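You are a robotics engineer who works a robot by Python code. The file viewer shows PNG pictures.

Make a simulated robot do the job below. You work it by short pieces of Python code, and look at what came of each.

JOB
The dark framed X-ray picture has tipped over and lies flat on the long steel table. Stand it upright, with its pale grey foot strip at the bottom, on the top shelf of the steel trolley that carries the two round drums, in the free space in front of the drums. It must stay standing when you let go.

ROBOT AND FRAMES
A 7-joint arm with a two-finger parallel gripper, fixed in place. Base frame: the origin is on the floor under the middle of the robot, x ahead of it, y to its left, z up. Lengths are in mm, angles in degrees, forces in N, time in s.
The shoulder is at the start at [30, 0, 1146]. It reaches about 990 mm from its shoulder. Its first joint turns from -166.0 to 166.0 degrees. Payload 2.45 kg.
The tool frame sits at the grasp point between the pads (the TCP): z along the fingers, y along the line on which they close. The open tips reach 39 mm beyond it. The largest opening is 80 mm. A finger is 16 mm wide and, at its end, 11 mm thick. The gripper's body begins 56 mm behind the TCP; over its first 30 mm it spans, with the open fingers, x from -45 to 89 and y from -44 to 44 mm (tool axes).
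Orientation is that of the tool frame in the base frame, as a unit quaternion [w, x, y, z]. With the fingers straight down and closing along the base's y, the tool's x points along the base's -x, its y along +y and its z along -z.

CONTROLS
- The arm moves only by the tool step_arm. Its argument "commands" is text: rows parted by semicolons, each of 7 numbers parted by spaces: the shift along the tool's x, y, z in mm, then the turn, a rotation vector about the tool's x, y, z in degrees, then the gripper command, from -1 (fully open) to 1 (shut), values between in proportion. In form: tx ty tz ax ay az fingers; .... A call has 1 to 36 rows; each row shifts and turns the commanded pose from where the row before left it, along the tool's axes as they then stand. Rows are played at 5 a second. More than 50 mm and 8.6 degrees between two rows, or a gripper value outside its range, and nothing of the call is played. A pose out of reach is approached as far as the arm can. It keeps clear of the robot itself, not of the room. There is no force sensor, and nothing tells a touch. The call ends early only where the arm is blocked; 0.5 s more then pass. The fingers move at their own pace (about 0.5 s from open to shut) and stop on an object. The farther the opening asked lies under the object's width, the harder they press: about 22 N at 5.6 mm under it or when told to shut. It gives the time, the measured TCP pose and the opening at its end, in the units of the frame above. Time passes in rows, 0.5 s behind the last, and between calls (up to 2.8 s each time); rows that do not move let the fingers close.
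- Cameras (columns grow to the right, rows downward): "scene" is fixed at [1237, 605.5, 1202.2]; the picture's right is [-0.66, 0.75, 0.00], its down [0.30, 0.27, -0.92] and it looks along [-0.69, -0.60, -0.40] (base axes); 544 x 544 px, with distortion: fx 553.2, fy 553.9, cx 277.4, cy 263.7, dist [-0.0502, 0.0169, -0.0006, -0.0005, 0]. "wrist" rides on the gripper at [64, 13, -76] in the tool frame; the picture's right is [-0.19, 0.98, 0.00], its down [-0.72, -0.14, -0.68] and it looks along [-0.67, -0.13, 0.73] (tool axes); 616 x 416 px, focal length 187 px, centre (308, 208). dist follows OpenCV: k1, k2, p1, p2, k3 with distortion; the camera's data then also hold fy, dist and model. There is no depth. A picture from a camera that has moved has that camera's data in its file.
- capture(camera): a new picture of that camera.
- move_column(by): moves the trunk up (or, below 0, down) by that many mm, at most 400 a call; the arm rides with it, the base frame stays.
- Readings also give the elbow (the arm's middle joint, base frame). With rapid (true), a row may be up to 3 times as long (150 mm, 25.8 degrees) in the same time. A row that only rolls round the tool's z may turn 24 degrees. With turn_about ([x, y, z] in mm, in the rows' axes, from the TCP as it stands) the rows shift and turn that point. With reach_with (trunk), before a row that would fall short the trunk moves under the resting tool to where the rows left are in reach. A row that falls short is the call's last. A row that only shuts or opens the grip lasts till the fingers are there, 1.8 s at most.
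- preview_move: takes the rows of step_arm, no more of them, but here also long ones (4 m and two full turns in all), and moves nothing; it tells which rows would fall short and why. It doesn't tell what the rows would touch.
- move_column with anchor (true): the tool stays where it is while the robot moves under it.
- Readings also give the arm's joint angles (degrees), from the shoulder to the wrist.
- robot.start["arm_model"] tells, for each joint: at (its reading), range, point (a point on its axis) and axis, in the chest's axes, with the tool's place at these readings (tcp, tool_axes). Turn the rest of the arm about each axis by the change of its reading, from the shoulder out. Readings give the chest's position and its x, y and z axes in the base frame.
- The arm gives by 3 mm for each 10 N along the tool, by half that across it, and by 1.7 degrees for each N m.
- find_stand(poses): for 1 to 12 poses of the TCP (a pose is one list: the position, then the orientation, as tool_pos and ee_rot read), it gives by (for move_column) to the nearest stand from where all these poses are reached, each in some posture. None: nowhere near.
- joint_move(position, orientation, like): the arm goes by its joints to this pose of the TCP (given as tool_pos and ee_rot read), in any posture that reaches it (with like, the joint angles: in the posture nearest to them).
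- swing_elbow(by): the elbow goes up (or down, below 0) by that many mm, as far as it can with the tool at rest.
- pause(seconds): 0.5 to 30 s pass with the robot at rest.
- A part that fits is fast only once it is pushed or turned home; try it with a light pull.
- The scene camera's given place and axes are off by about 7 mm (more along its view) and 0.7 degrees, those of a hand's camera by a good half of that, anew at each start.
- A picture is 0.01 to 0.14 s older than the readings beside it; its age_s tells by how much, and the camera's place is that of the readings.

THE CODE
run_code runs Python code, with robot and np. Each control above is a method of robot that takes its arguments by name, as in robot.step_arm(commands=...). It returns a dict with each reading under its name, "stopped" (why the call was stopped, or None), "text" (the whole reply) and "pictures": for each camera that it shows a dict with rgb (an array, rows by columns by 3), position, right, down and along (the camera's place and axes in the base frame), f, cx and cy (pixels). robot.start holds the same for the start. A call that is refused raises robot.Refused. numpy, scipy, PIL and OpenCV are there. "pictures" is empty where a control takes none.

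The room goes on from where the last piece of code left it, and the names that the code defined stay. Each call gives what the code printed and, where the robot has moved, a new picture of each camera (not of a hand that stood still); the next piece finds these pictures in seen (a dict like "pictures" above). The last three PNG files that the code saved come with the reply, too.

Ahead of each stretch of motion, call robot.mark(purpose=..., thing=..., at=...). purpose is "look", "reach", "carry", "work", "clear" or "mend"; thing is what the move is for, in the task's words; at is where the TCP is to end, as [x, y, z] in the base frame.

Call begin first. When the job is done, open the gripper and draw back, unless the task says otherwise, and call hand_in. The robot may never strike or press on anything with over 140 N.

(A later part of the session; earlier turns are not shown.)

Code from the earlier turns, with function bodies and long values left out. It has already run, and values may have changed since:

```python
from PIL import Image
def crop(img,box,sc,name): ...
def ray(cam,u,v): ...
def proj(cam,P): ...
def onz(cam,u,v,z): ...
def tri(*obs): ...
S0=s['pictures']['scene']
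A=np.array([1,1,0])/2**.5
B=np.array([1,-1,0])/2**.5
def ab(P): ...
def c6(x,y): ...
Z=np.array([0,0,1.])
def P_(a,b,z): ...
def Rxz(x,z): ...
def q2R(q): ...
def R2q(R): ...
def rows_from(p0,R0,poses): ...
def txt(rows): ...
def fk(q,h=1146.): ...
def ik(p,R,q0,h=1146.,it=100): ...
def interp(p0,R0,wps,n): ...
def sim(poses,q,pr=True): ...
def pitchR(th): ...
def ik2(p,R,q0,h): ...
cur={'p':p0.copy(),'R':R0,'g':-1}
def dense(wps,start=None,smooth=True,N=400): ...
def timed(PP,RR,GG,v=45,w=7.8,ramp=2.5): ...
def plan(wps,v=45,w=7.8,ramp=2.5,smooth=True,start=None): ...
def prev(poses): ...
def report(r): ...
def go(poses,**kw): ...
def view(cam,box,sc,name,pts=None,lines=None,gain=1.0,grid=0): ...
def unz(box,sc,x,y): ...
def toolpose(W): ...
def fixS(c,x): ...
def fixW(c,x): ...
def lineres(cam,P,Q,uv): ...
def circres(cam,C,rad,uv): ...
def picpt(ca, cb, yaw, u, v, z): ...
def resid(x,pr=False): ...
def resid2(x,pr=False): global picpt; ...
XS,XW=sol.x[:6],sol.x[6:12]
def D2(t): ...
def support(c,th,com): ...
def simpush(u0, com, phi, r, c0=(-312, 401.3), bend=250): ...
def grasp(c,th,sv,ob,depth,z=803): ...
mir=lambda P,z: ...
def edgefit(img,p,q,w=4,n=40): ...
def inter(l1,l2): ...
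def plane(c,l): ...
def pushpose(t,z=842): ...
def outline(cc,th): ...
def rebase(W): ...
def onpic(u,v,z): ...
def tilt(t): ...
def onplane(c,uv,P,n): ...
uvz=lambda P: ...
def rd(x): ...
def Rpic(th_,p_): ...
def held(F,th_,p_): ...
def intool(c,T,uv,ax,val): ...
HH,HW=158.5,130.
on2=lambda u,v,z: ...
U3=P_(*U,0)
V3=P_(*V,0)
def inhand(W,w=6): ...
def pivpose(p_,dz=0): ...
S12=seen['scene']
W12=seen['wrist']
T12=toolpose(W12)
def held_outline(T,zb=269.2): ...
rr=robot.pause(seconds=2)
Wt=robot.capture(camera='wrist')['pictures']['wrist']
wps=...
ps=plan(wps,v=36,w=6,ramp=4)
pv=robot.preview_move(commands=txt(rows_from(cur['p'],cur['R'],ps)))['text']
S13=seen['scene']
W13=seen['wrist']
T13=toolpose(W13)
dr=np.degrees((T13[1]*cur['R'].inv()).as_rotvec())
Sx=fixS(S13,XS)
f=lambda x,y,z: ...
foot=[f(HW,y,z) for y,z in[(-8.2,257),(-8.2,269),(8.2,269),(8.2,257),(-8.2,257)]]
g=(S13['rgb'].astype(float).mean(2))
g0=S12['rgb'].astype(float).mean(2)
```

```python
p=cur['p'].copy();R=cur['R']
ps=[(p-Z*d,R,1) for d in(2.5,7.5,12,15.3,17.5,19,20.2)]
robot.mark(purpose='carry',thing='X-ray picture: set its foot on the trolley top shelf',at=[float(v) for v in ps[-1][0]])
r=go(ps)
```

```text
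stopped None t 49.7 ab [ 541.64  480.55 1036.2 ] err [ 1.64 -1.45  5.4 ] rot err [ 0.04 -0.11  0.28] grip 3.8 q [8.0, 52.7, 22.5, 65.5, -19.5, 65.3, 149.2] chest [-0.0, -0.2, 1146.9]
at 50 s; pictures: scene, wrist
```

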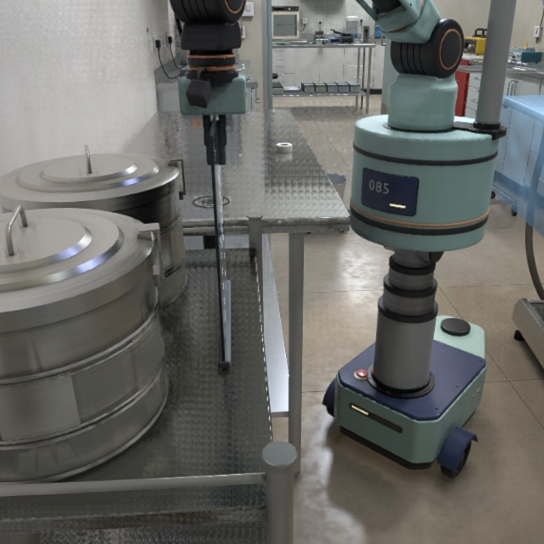

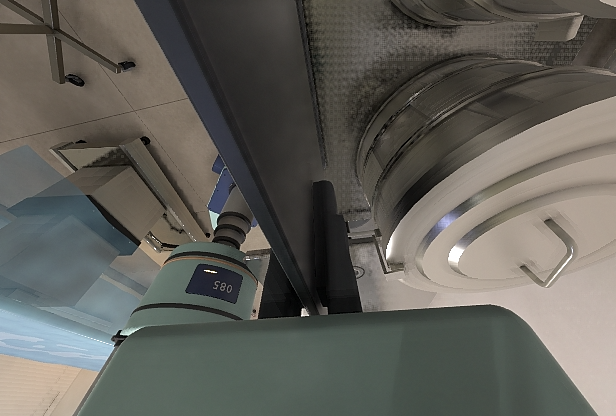

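```python
S14=seen['scene'];W14=seen['wrist'];T14=toolpose(W14);dr=np.degrees((T14[1]*cur['R'].inv()).as_rotvec());print(ab(T14[0]),ab(cur['p']),dr,'about a',dr@A,'about b',dr@B)
print(inhand(W14))
Sx=fixS(S14,XS);f=lambda x,y,z:T14[0]+T14[1].apply([x,y,z])
view(Sx,(195,330,255,400),14,'a.png',gain=2.2)
pl=f(HW,0,-48)
view(Sx,(170,80,270,400),4,'c.png',gain=1.6,lines=[[pl,pl-Z*305]])
g=(S14['rgb'].astype(float).mean(2))
for v in range(356,382): print(v,g[v,214:235].round().astype(int),round(g[v,219:229].mean()-g0[v,219:229].mean()))
def edgecenter(g,v,u0,u1):
    row=g[v-1:v+2,u0:u1].mean(0);return row.round().astype(int)
for S_,T_ in((S13,T13),(S14,T14)):
    c=fixS(S_,XS);gg=S_['rgb'].astype(float).mean(2);top=T_[0]+T_[1].apply([HW,0,-48])
    for dz in(90,150,220,290):
        u,v=proj(c,top-Z*dz)[0];print(round(u,1),round(v),int(u)-5,edgecenter(gg,int(round(v)),int(u)-5,int(u)+7))
```

```text
[ 541.78  478.34 1036.63] [ 540.   482.  1030.8] [0.01 0.03 0.2 ] about a 0.028096617163214623 about b -0.02017450340074601
([array([ 69.27,  -2.  , -48.43]), array([ 53.76,  -2.  , -48.28])], (array([136.  ,   3.55]), array([227.54, 168.26])))
356 [ 56  48  50  59  51  43  42  40  23  16  39  97 115 118 134 122 112  62
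  51  55  58] 1
357 [ 56  52  52  60  52  43  44  45  24  14  39  95 113 116 135 121 110  59
  51  54  54] -1
358 [ 60  56  56  63  54  46  48  45  25  14  37  94 113 114 134 121 109  62
  51  54  51] -2
359 [ 62  56  58  65  53  46  46  47  24  12  35  90 111 113 135 122 109  62
  52  55  53] -3
360 [ 60  53  52  63  54  46  46  48  27  16  36  88 104 108 128 119 107  62
  51  55  54] -2
361 [59 50 50 60 50 48 49 48 40 38 47 73 77 82 96 98 98 63 56 57 59] -7
362 [57 48 44 54 47 52 55 53 52 52 53 55 53 55 64 74 87 60 56 56 59] -12
363 [55 48 48 50 32 38 40 41 38 38 38 36 35 33 37 58 80 59 52 54 59] -29
364 [56 52 52 52 26 28 30 32 30 30 30 31 30 29 32 52 73 56 50 49 53] -38
365 [60 56 56 56 26 26 30 31 30 30 30 31 32 30 32 51 67 56 50 47 50] -40
366 [62 60 59 58 27 24 29 28 29 29 29 30 30 28 30 45 59 56 56 55 54] -43
367 [63 59 58 57 32 24 24 24 23 23 25 25 26 26 33 41 52 57 60 59 59] -45
368 [59 55 54 49 41 36 36 36 29 20 16 16 18 23 40 49 54 60 61 62 60] -41
369 [59 51 50 46 37 36 42 37 26 16 15 16 17 23 36 49 56 61 59 61 62] -41
370 [59 55 54 47 36 36 39 34 26 21 22 23 25 26 32 45 56 58 56 59 60] -38
371 [61 58 60 52 44 40 36 31 28 28 28 30 32 32 34 41 51 54 54 55 58] -37
372 [65 65 62 51 43 41 38 35 32 31 32 33 34 33 34 38 50 54 55 55 56] -37
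373 [67 66 61 52 39 35 35 36 37 34 32 33 34 34 38 44 50 55 56 58 58] -36
374 [67 63 60 56 46 35 34 38 38 33 35 37 37 41 46 54 56 57 58 57 60] -34
375 [63 59 57 59 55 46 46 46 44 37 40 44 47 49 55 59 59 60 60 62 61] -23
376 [64 56 55 59 59 56 56 52 46 37 41 44 48 53 62 64 60 56 57 61 65] -19
377 [65 59 59 60 64 64 62 56 51 43 44 46 50 54 62 62 59 57 58 62 64] -14
378 [66 64 66 64 68 67 64 60 60 56 47 48 53 55 58 58 60 58 60 59 60] -13
379 [68 67 65 61 67 71 68 64 67 63 49 51 55 55 59 57 62 59 57 58 59] -11
380 [68 66 62 60 65 68 67 66 65 61 48 47 49 53 56 59 61 60 59 62 65] -12
381 [68 62 59 62 64 65 69 69 65 60 48 47 50 54 59 65 63 61 62 64 67] -14
212.0 199 207 [100  89  82  78  59  32  30  60 106 122 130 164]
214.5 246 209 [ 13  13  14  14  17  22  23  30  71 110 134 138]
217.2 297 212 [ 84  81  72  66  66  52  22  23  56  83 106 155]
219.8 343 214 [ 61  61  51  33  27  28  25  18  23  58 103 103]
215.0 212 209 [122 123 122 122 102  41  22  53 110 124 133 146]
217.3 258 212 [ 82  81  81  77  48  27  29  54  82 114  91  86]
219.9 308 214 [ 64  62  67  67  64  45  20  32  79  99 112 111]
222.3 353 217 [ 59  53  44  42  41  24  16  42 100 116 115 133]
at 50 s; pictures: a.png, c.png
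```

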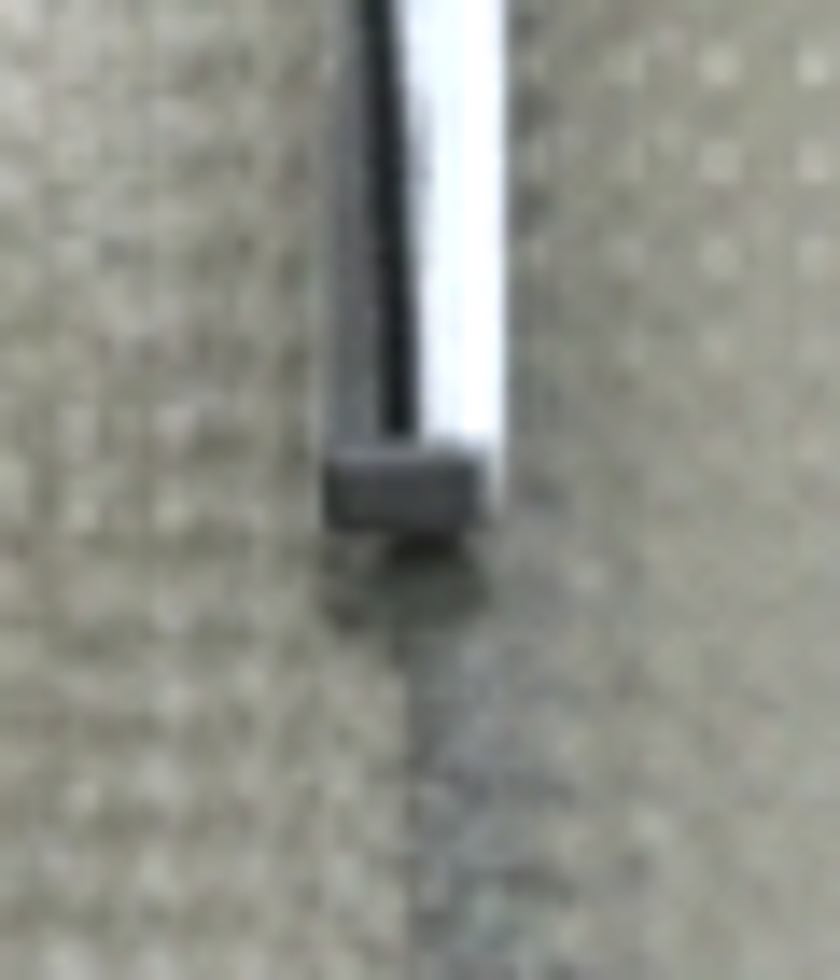

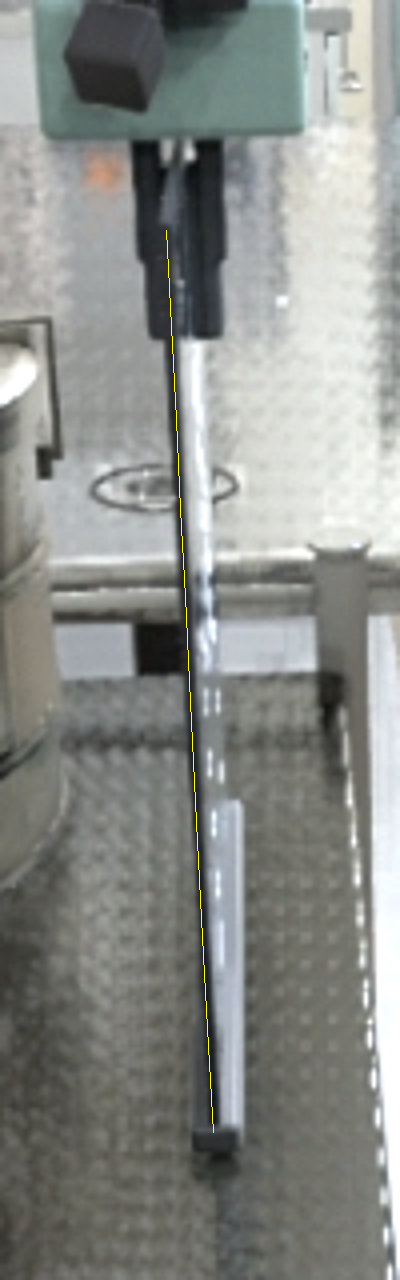

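```python
p=cur['p'].copy();R=cur['R']
robot.mark(purpose='clear',thing='X-ray picture',at=[float(v) for v in p+Z*125])
r=go([(p+Z*1.3,R,1),(p+Z*1.3,R,0.45),(p+Z*1.3,R,0.45)])
```

```text
stopped None t 50.6 ab [ 541.22  478.57 1035.  ] err [ 1.22 -3.43  2.9 ] rot err [0.11 0.04 0.28] grip 22.1 q [8.1, 52.7, 22.5, 65.8, -19.5, 65.1, 149.2] chest [0.4, -0.2, 1146.8]
at 51 s; pictures: scene, wrist
```

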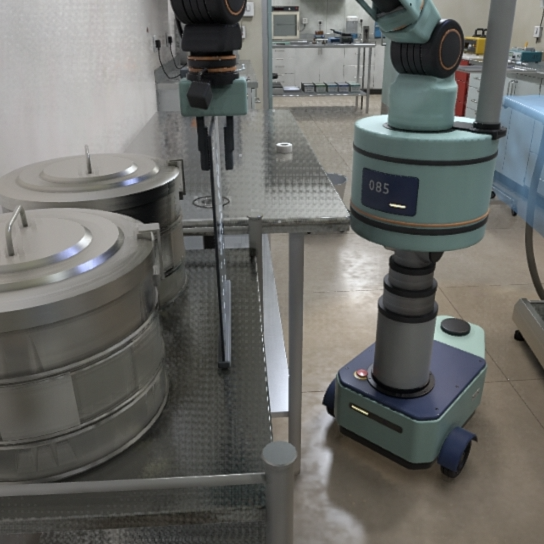

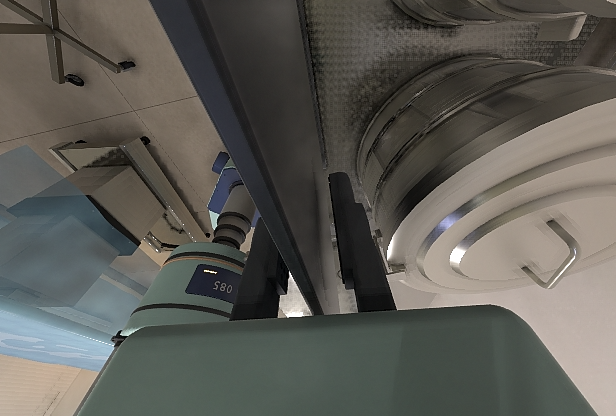

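```python
def topy(W):
    c=fixW(W,XW);T=toolpose(W);im=W['rgb'];gg=im.astype(float).mean(2)
    row=gg[2:6,100:220].mean(0);u=100+np.argmax(-(row[3:]-row[:-3]))+1.5
    return round(u,1),intool(c,T,(u,3.5),2,-49.5)
print(topy(W14),topy(seen['wrist']))
for k in range(3):
    robot.pause(seconds=0.5);Wt=robot.capture(camera='wrist')['pictures']['wrist'];print(topy(Wt))
St=robot.capture(camera='scene')['pictures']['scene']
view(St,(180,95,255,195),10,'a.png',gain=1.7)
view(Wt,(210,140,410,325),5,'b.png',gain=1.8)
```

```text
(np.float64(135.5), array([ 69.05,  -1.4 , -49.5 ])) (np.float64(150.5), array([ 68.83,  -0.25, -49.5 ]))
(np.float64(126.5), array([ 69.19,  -2.08, -49.5 ]))
(np.float64(128.5), array([ 69.16,  -1.93, -49.5 ]))
(np.float64(128.5), array([ 69.16,  -1.93, -49.5 ]))
at 52 s; pictures: scene, wrist, a.png, b.png
```

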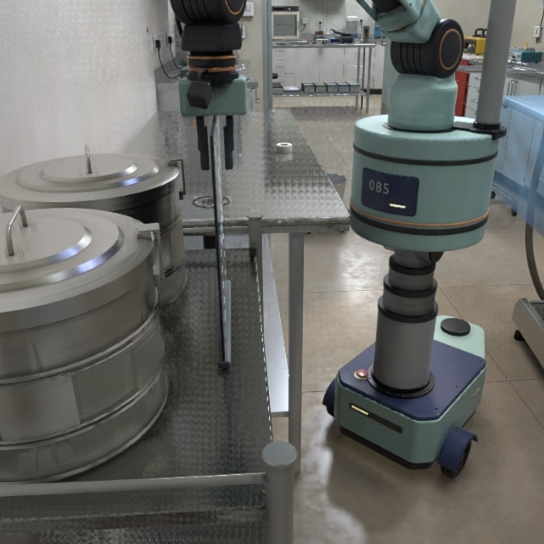

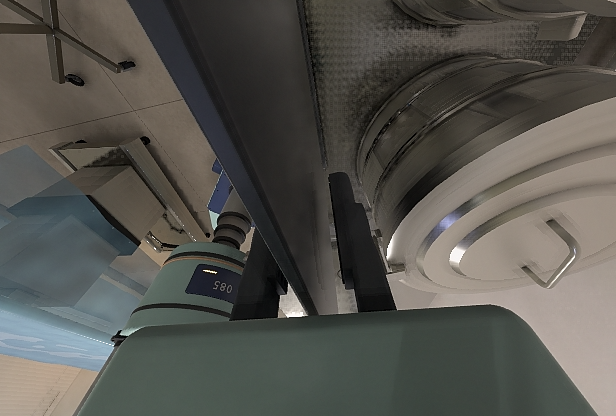

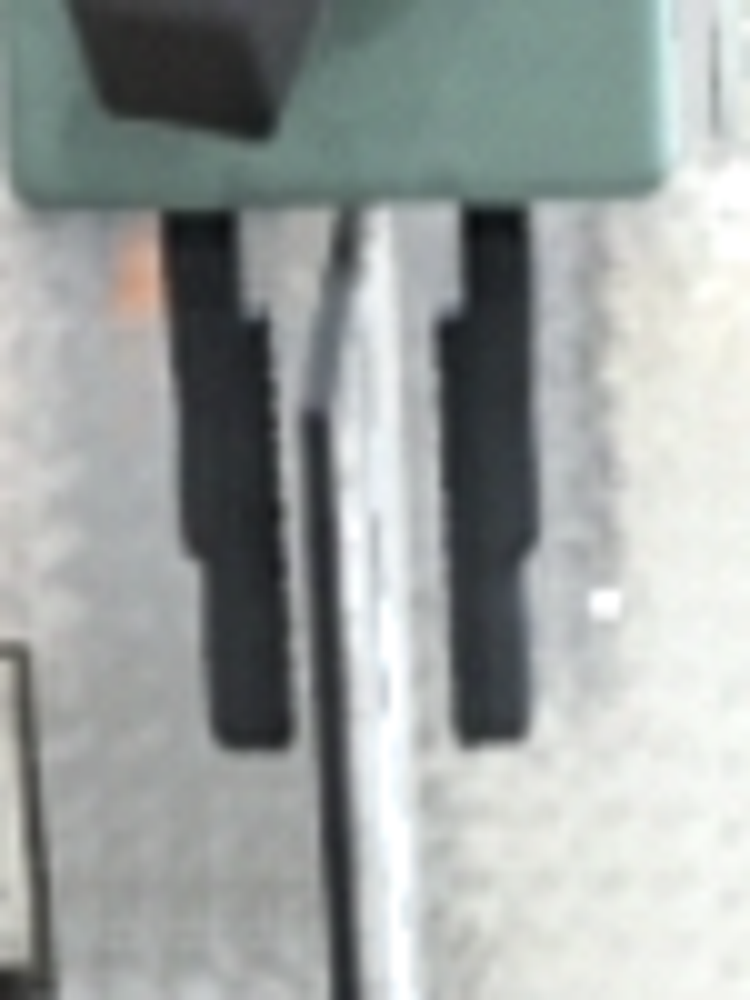

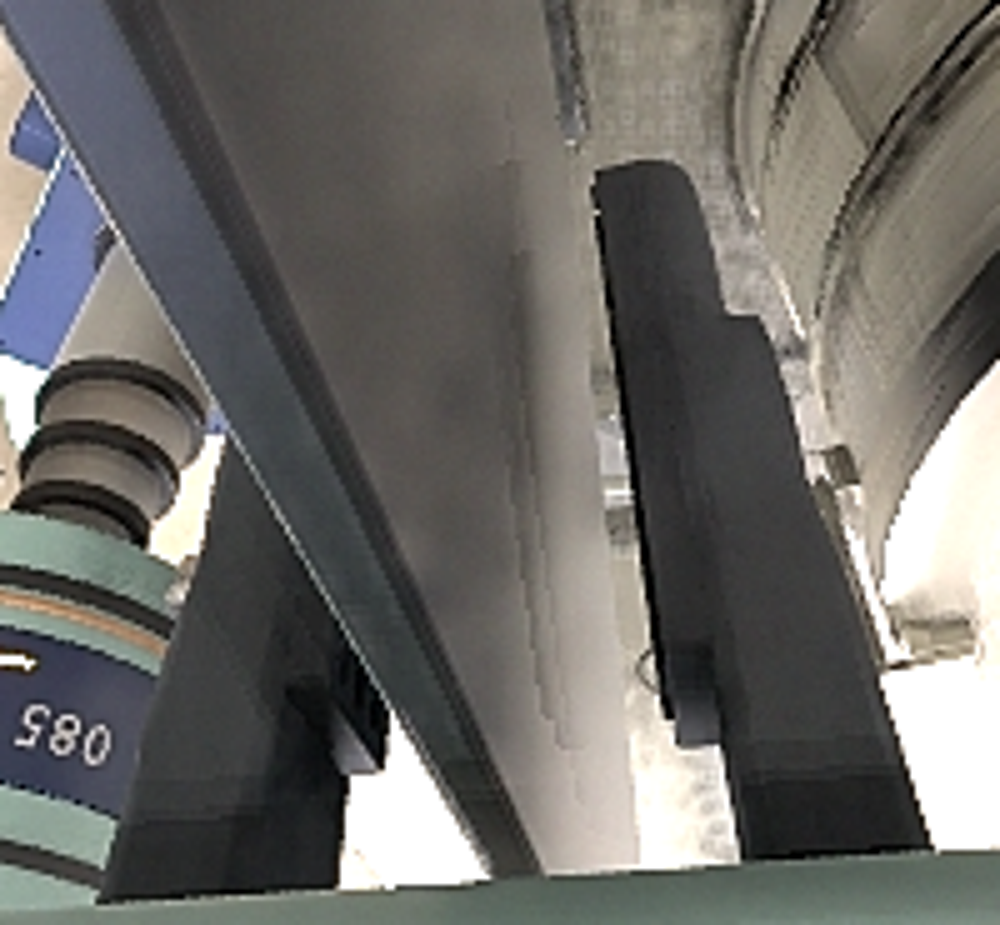

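```python
p=cur['p'].copy();R=cur['R']
ps=plan([(p+Z*60,R,0.45),(p+Z*120,R,0.45),(p+Z*160-A*45-B*45,R,0.45)],v=30,ramp=3)
ps=[(a,b,0.45 if a[2]-p[2]<18 else -1) for a,b,g in ps]
for a,b,g in ps: print(ab(a-p),g)
prev(ps)
robot.mark(purpose='clear',thing='X-ray picture',at=[float(v) for v in ps[-1][0]])
r=go(ps)
robot.pause(seconds=2)
```

```text
[-0.   -0.    4.77] 0.45
[-0.   -0.   19.04] -1
[-0.   -0.   42.81] -1
[-0.   -0.   71.31] -1
[-0.  -0.  99.8] -1
[ -1.46  -1.46 127.95] -1
[-16.54 -16.54 146.24] -1
[-32.04 -32.04 155.22] -1
[-41.74 -41.74 158.99] -1
[-45. -45. 160.] -1
10 every row is in reach
stopped None t 54.6 ab [ 497.94  435.01 1195.2 ] err [ 2.94 -1.99  3.1 ] rot err [0.11 0.04 0.28] grip 79.7 q [11.4, 35.9, 26.1, 71.6, -15.3, 75.8, 148.7] chest [0.4, -0.2, 1147.3]
at 57 s; pictures: scene, wrist
```

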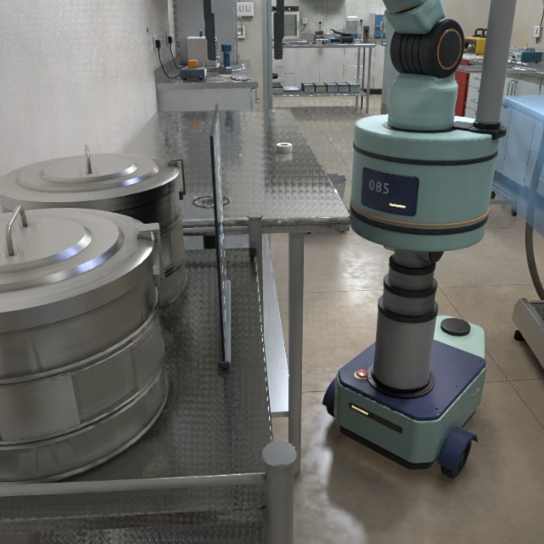

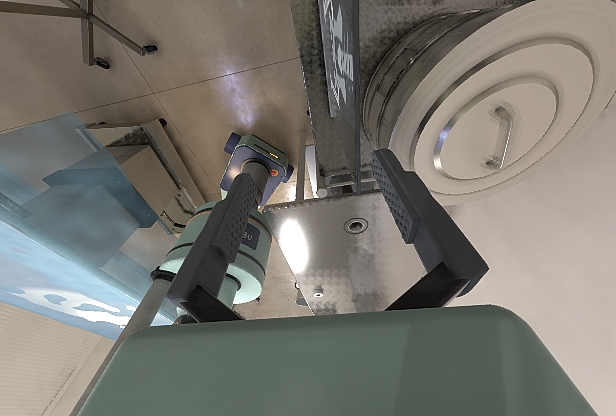

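```python
Sf=seen['scene'];Sx=fixS(Sf,XS);gg=Sf['rgb'].astype(float).mean(2)
top=T14[0]+T14[1].apply([HW,0,-48])
for dz in(20,90,150,220,290):
    u,v=proj(Sx,top-Z*dz)[0];row=gg[int(round(v))-1:int(round(v))+2,int(u)-4:int(u)+5].mean(0);print(round(u,1),int(u)-4+row.argmin())
d=np.abs(Sf['rgb'].astype(int)-S0['rgb']).sum(2);Image.fromarray(np.clip(d*2,0,255).astype(np.uint8)).resize((1088,1088)).save('a.png')
view(seen['wrist'],(280,0,420,210),6,'b.png',gain=1.5)
```

```text
212.0 212
215.0 215
217.3 218
219.9 220
222.3 223
at 57 s; pictures: a.png, b.png
```

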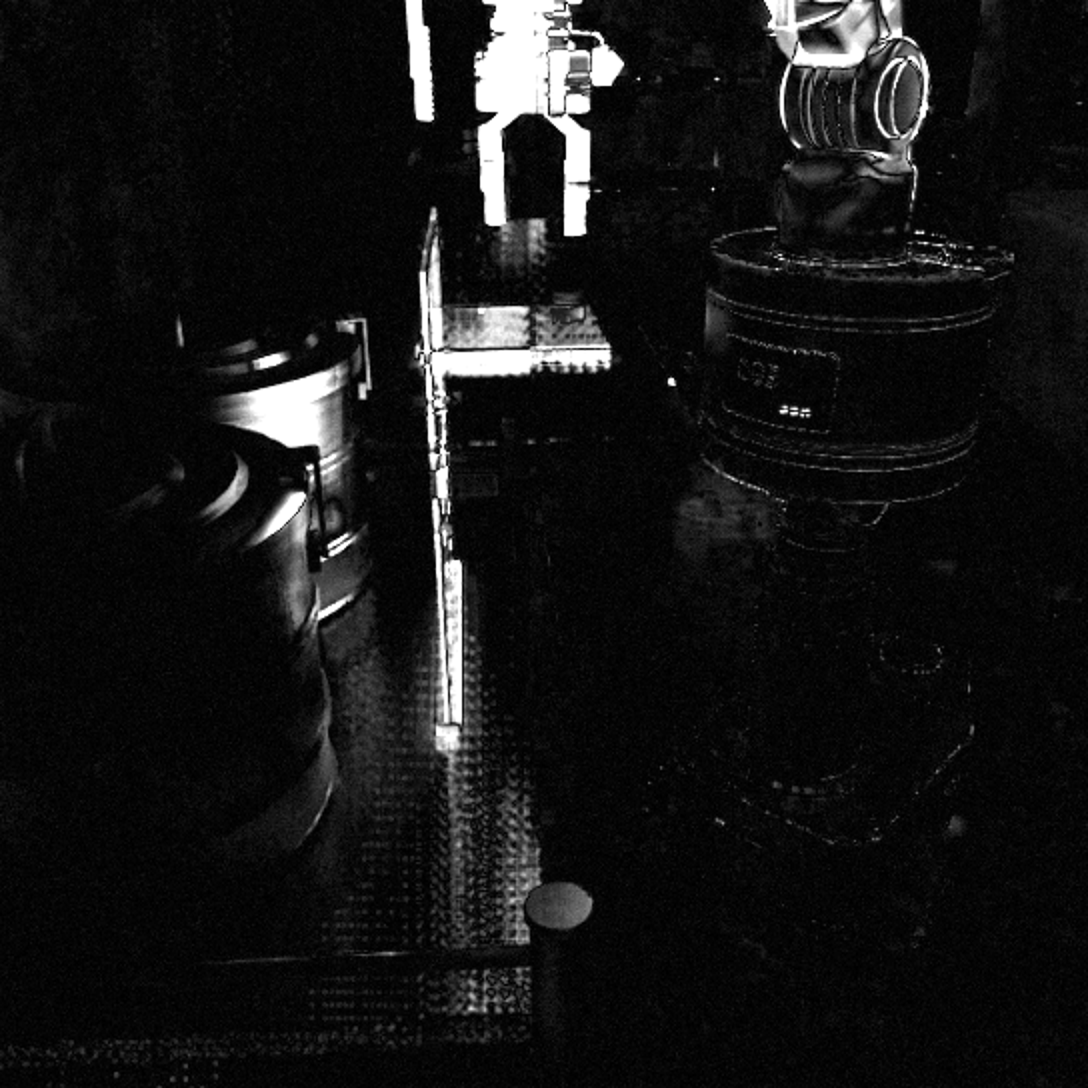

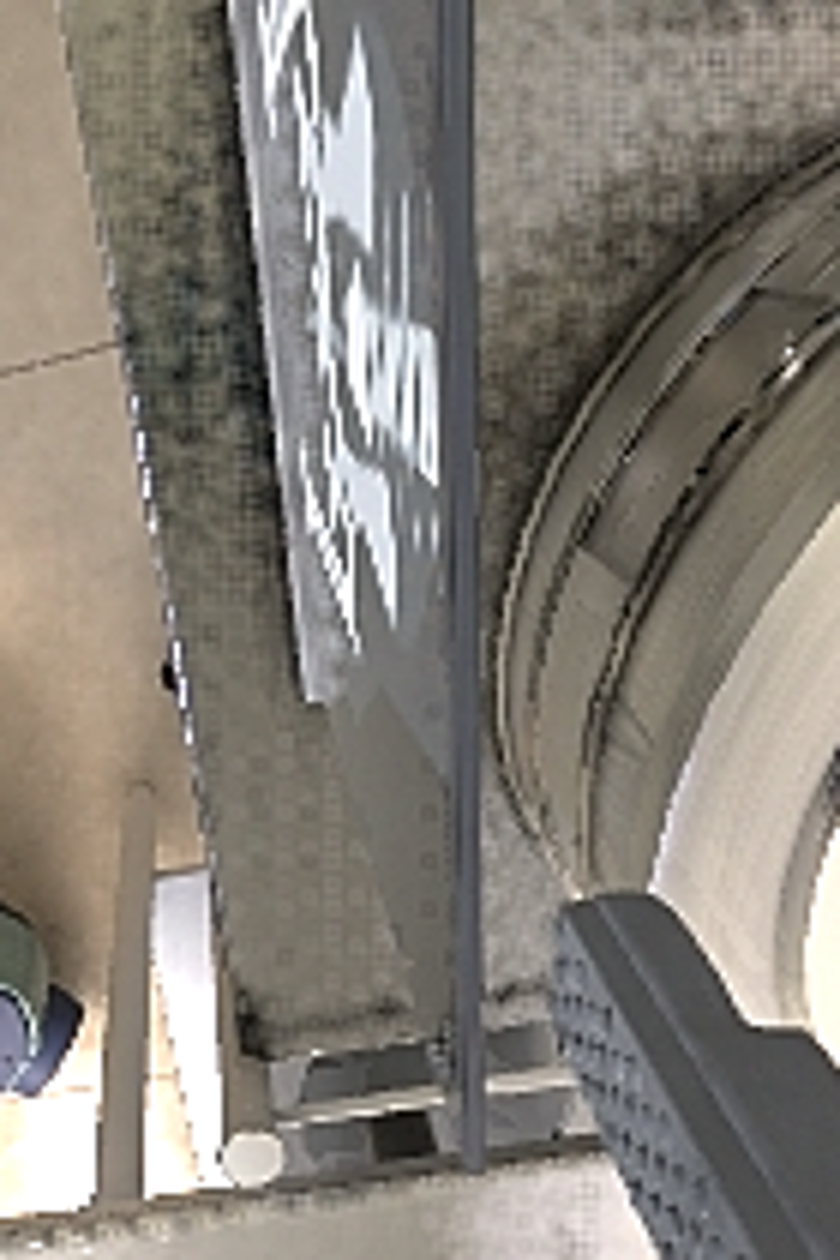

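Request:
hand_in()

```text
Handed in.
```

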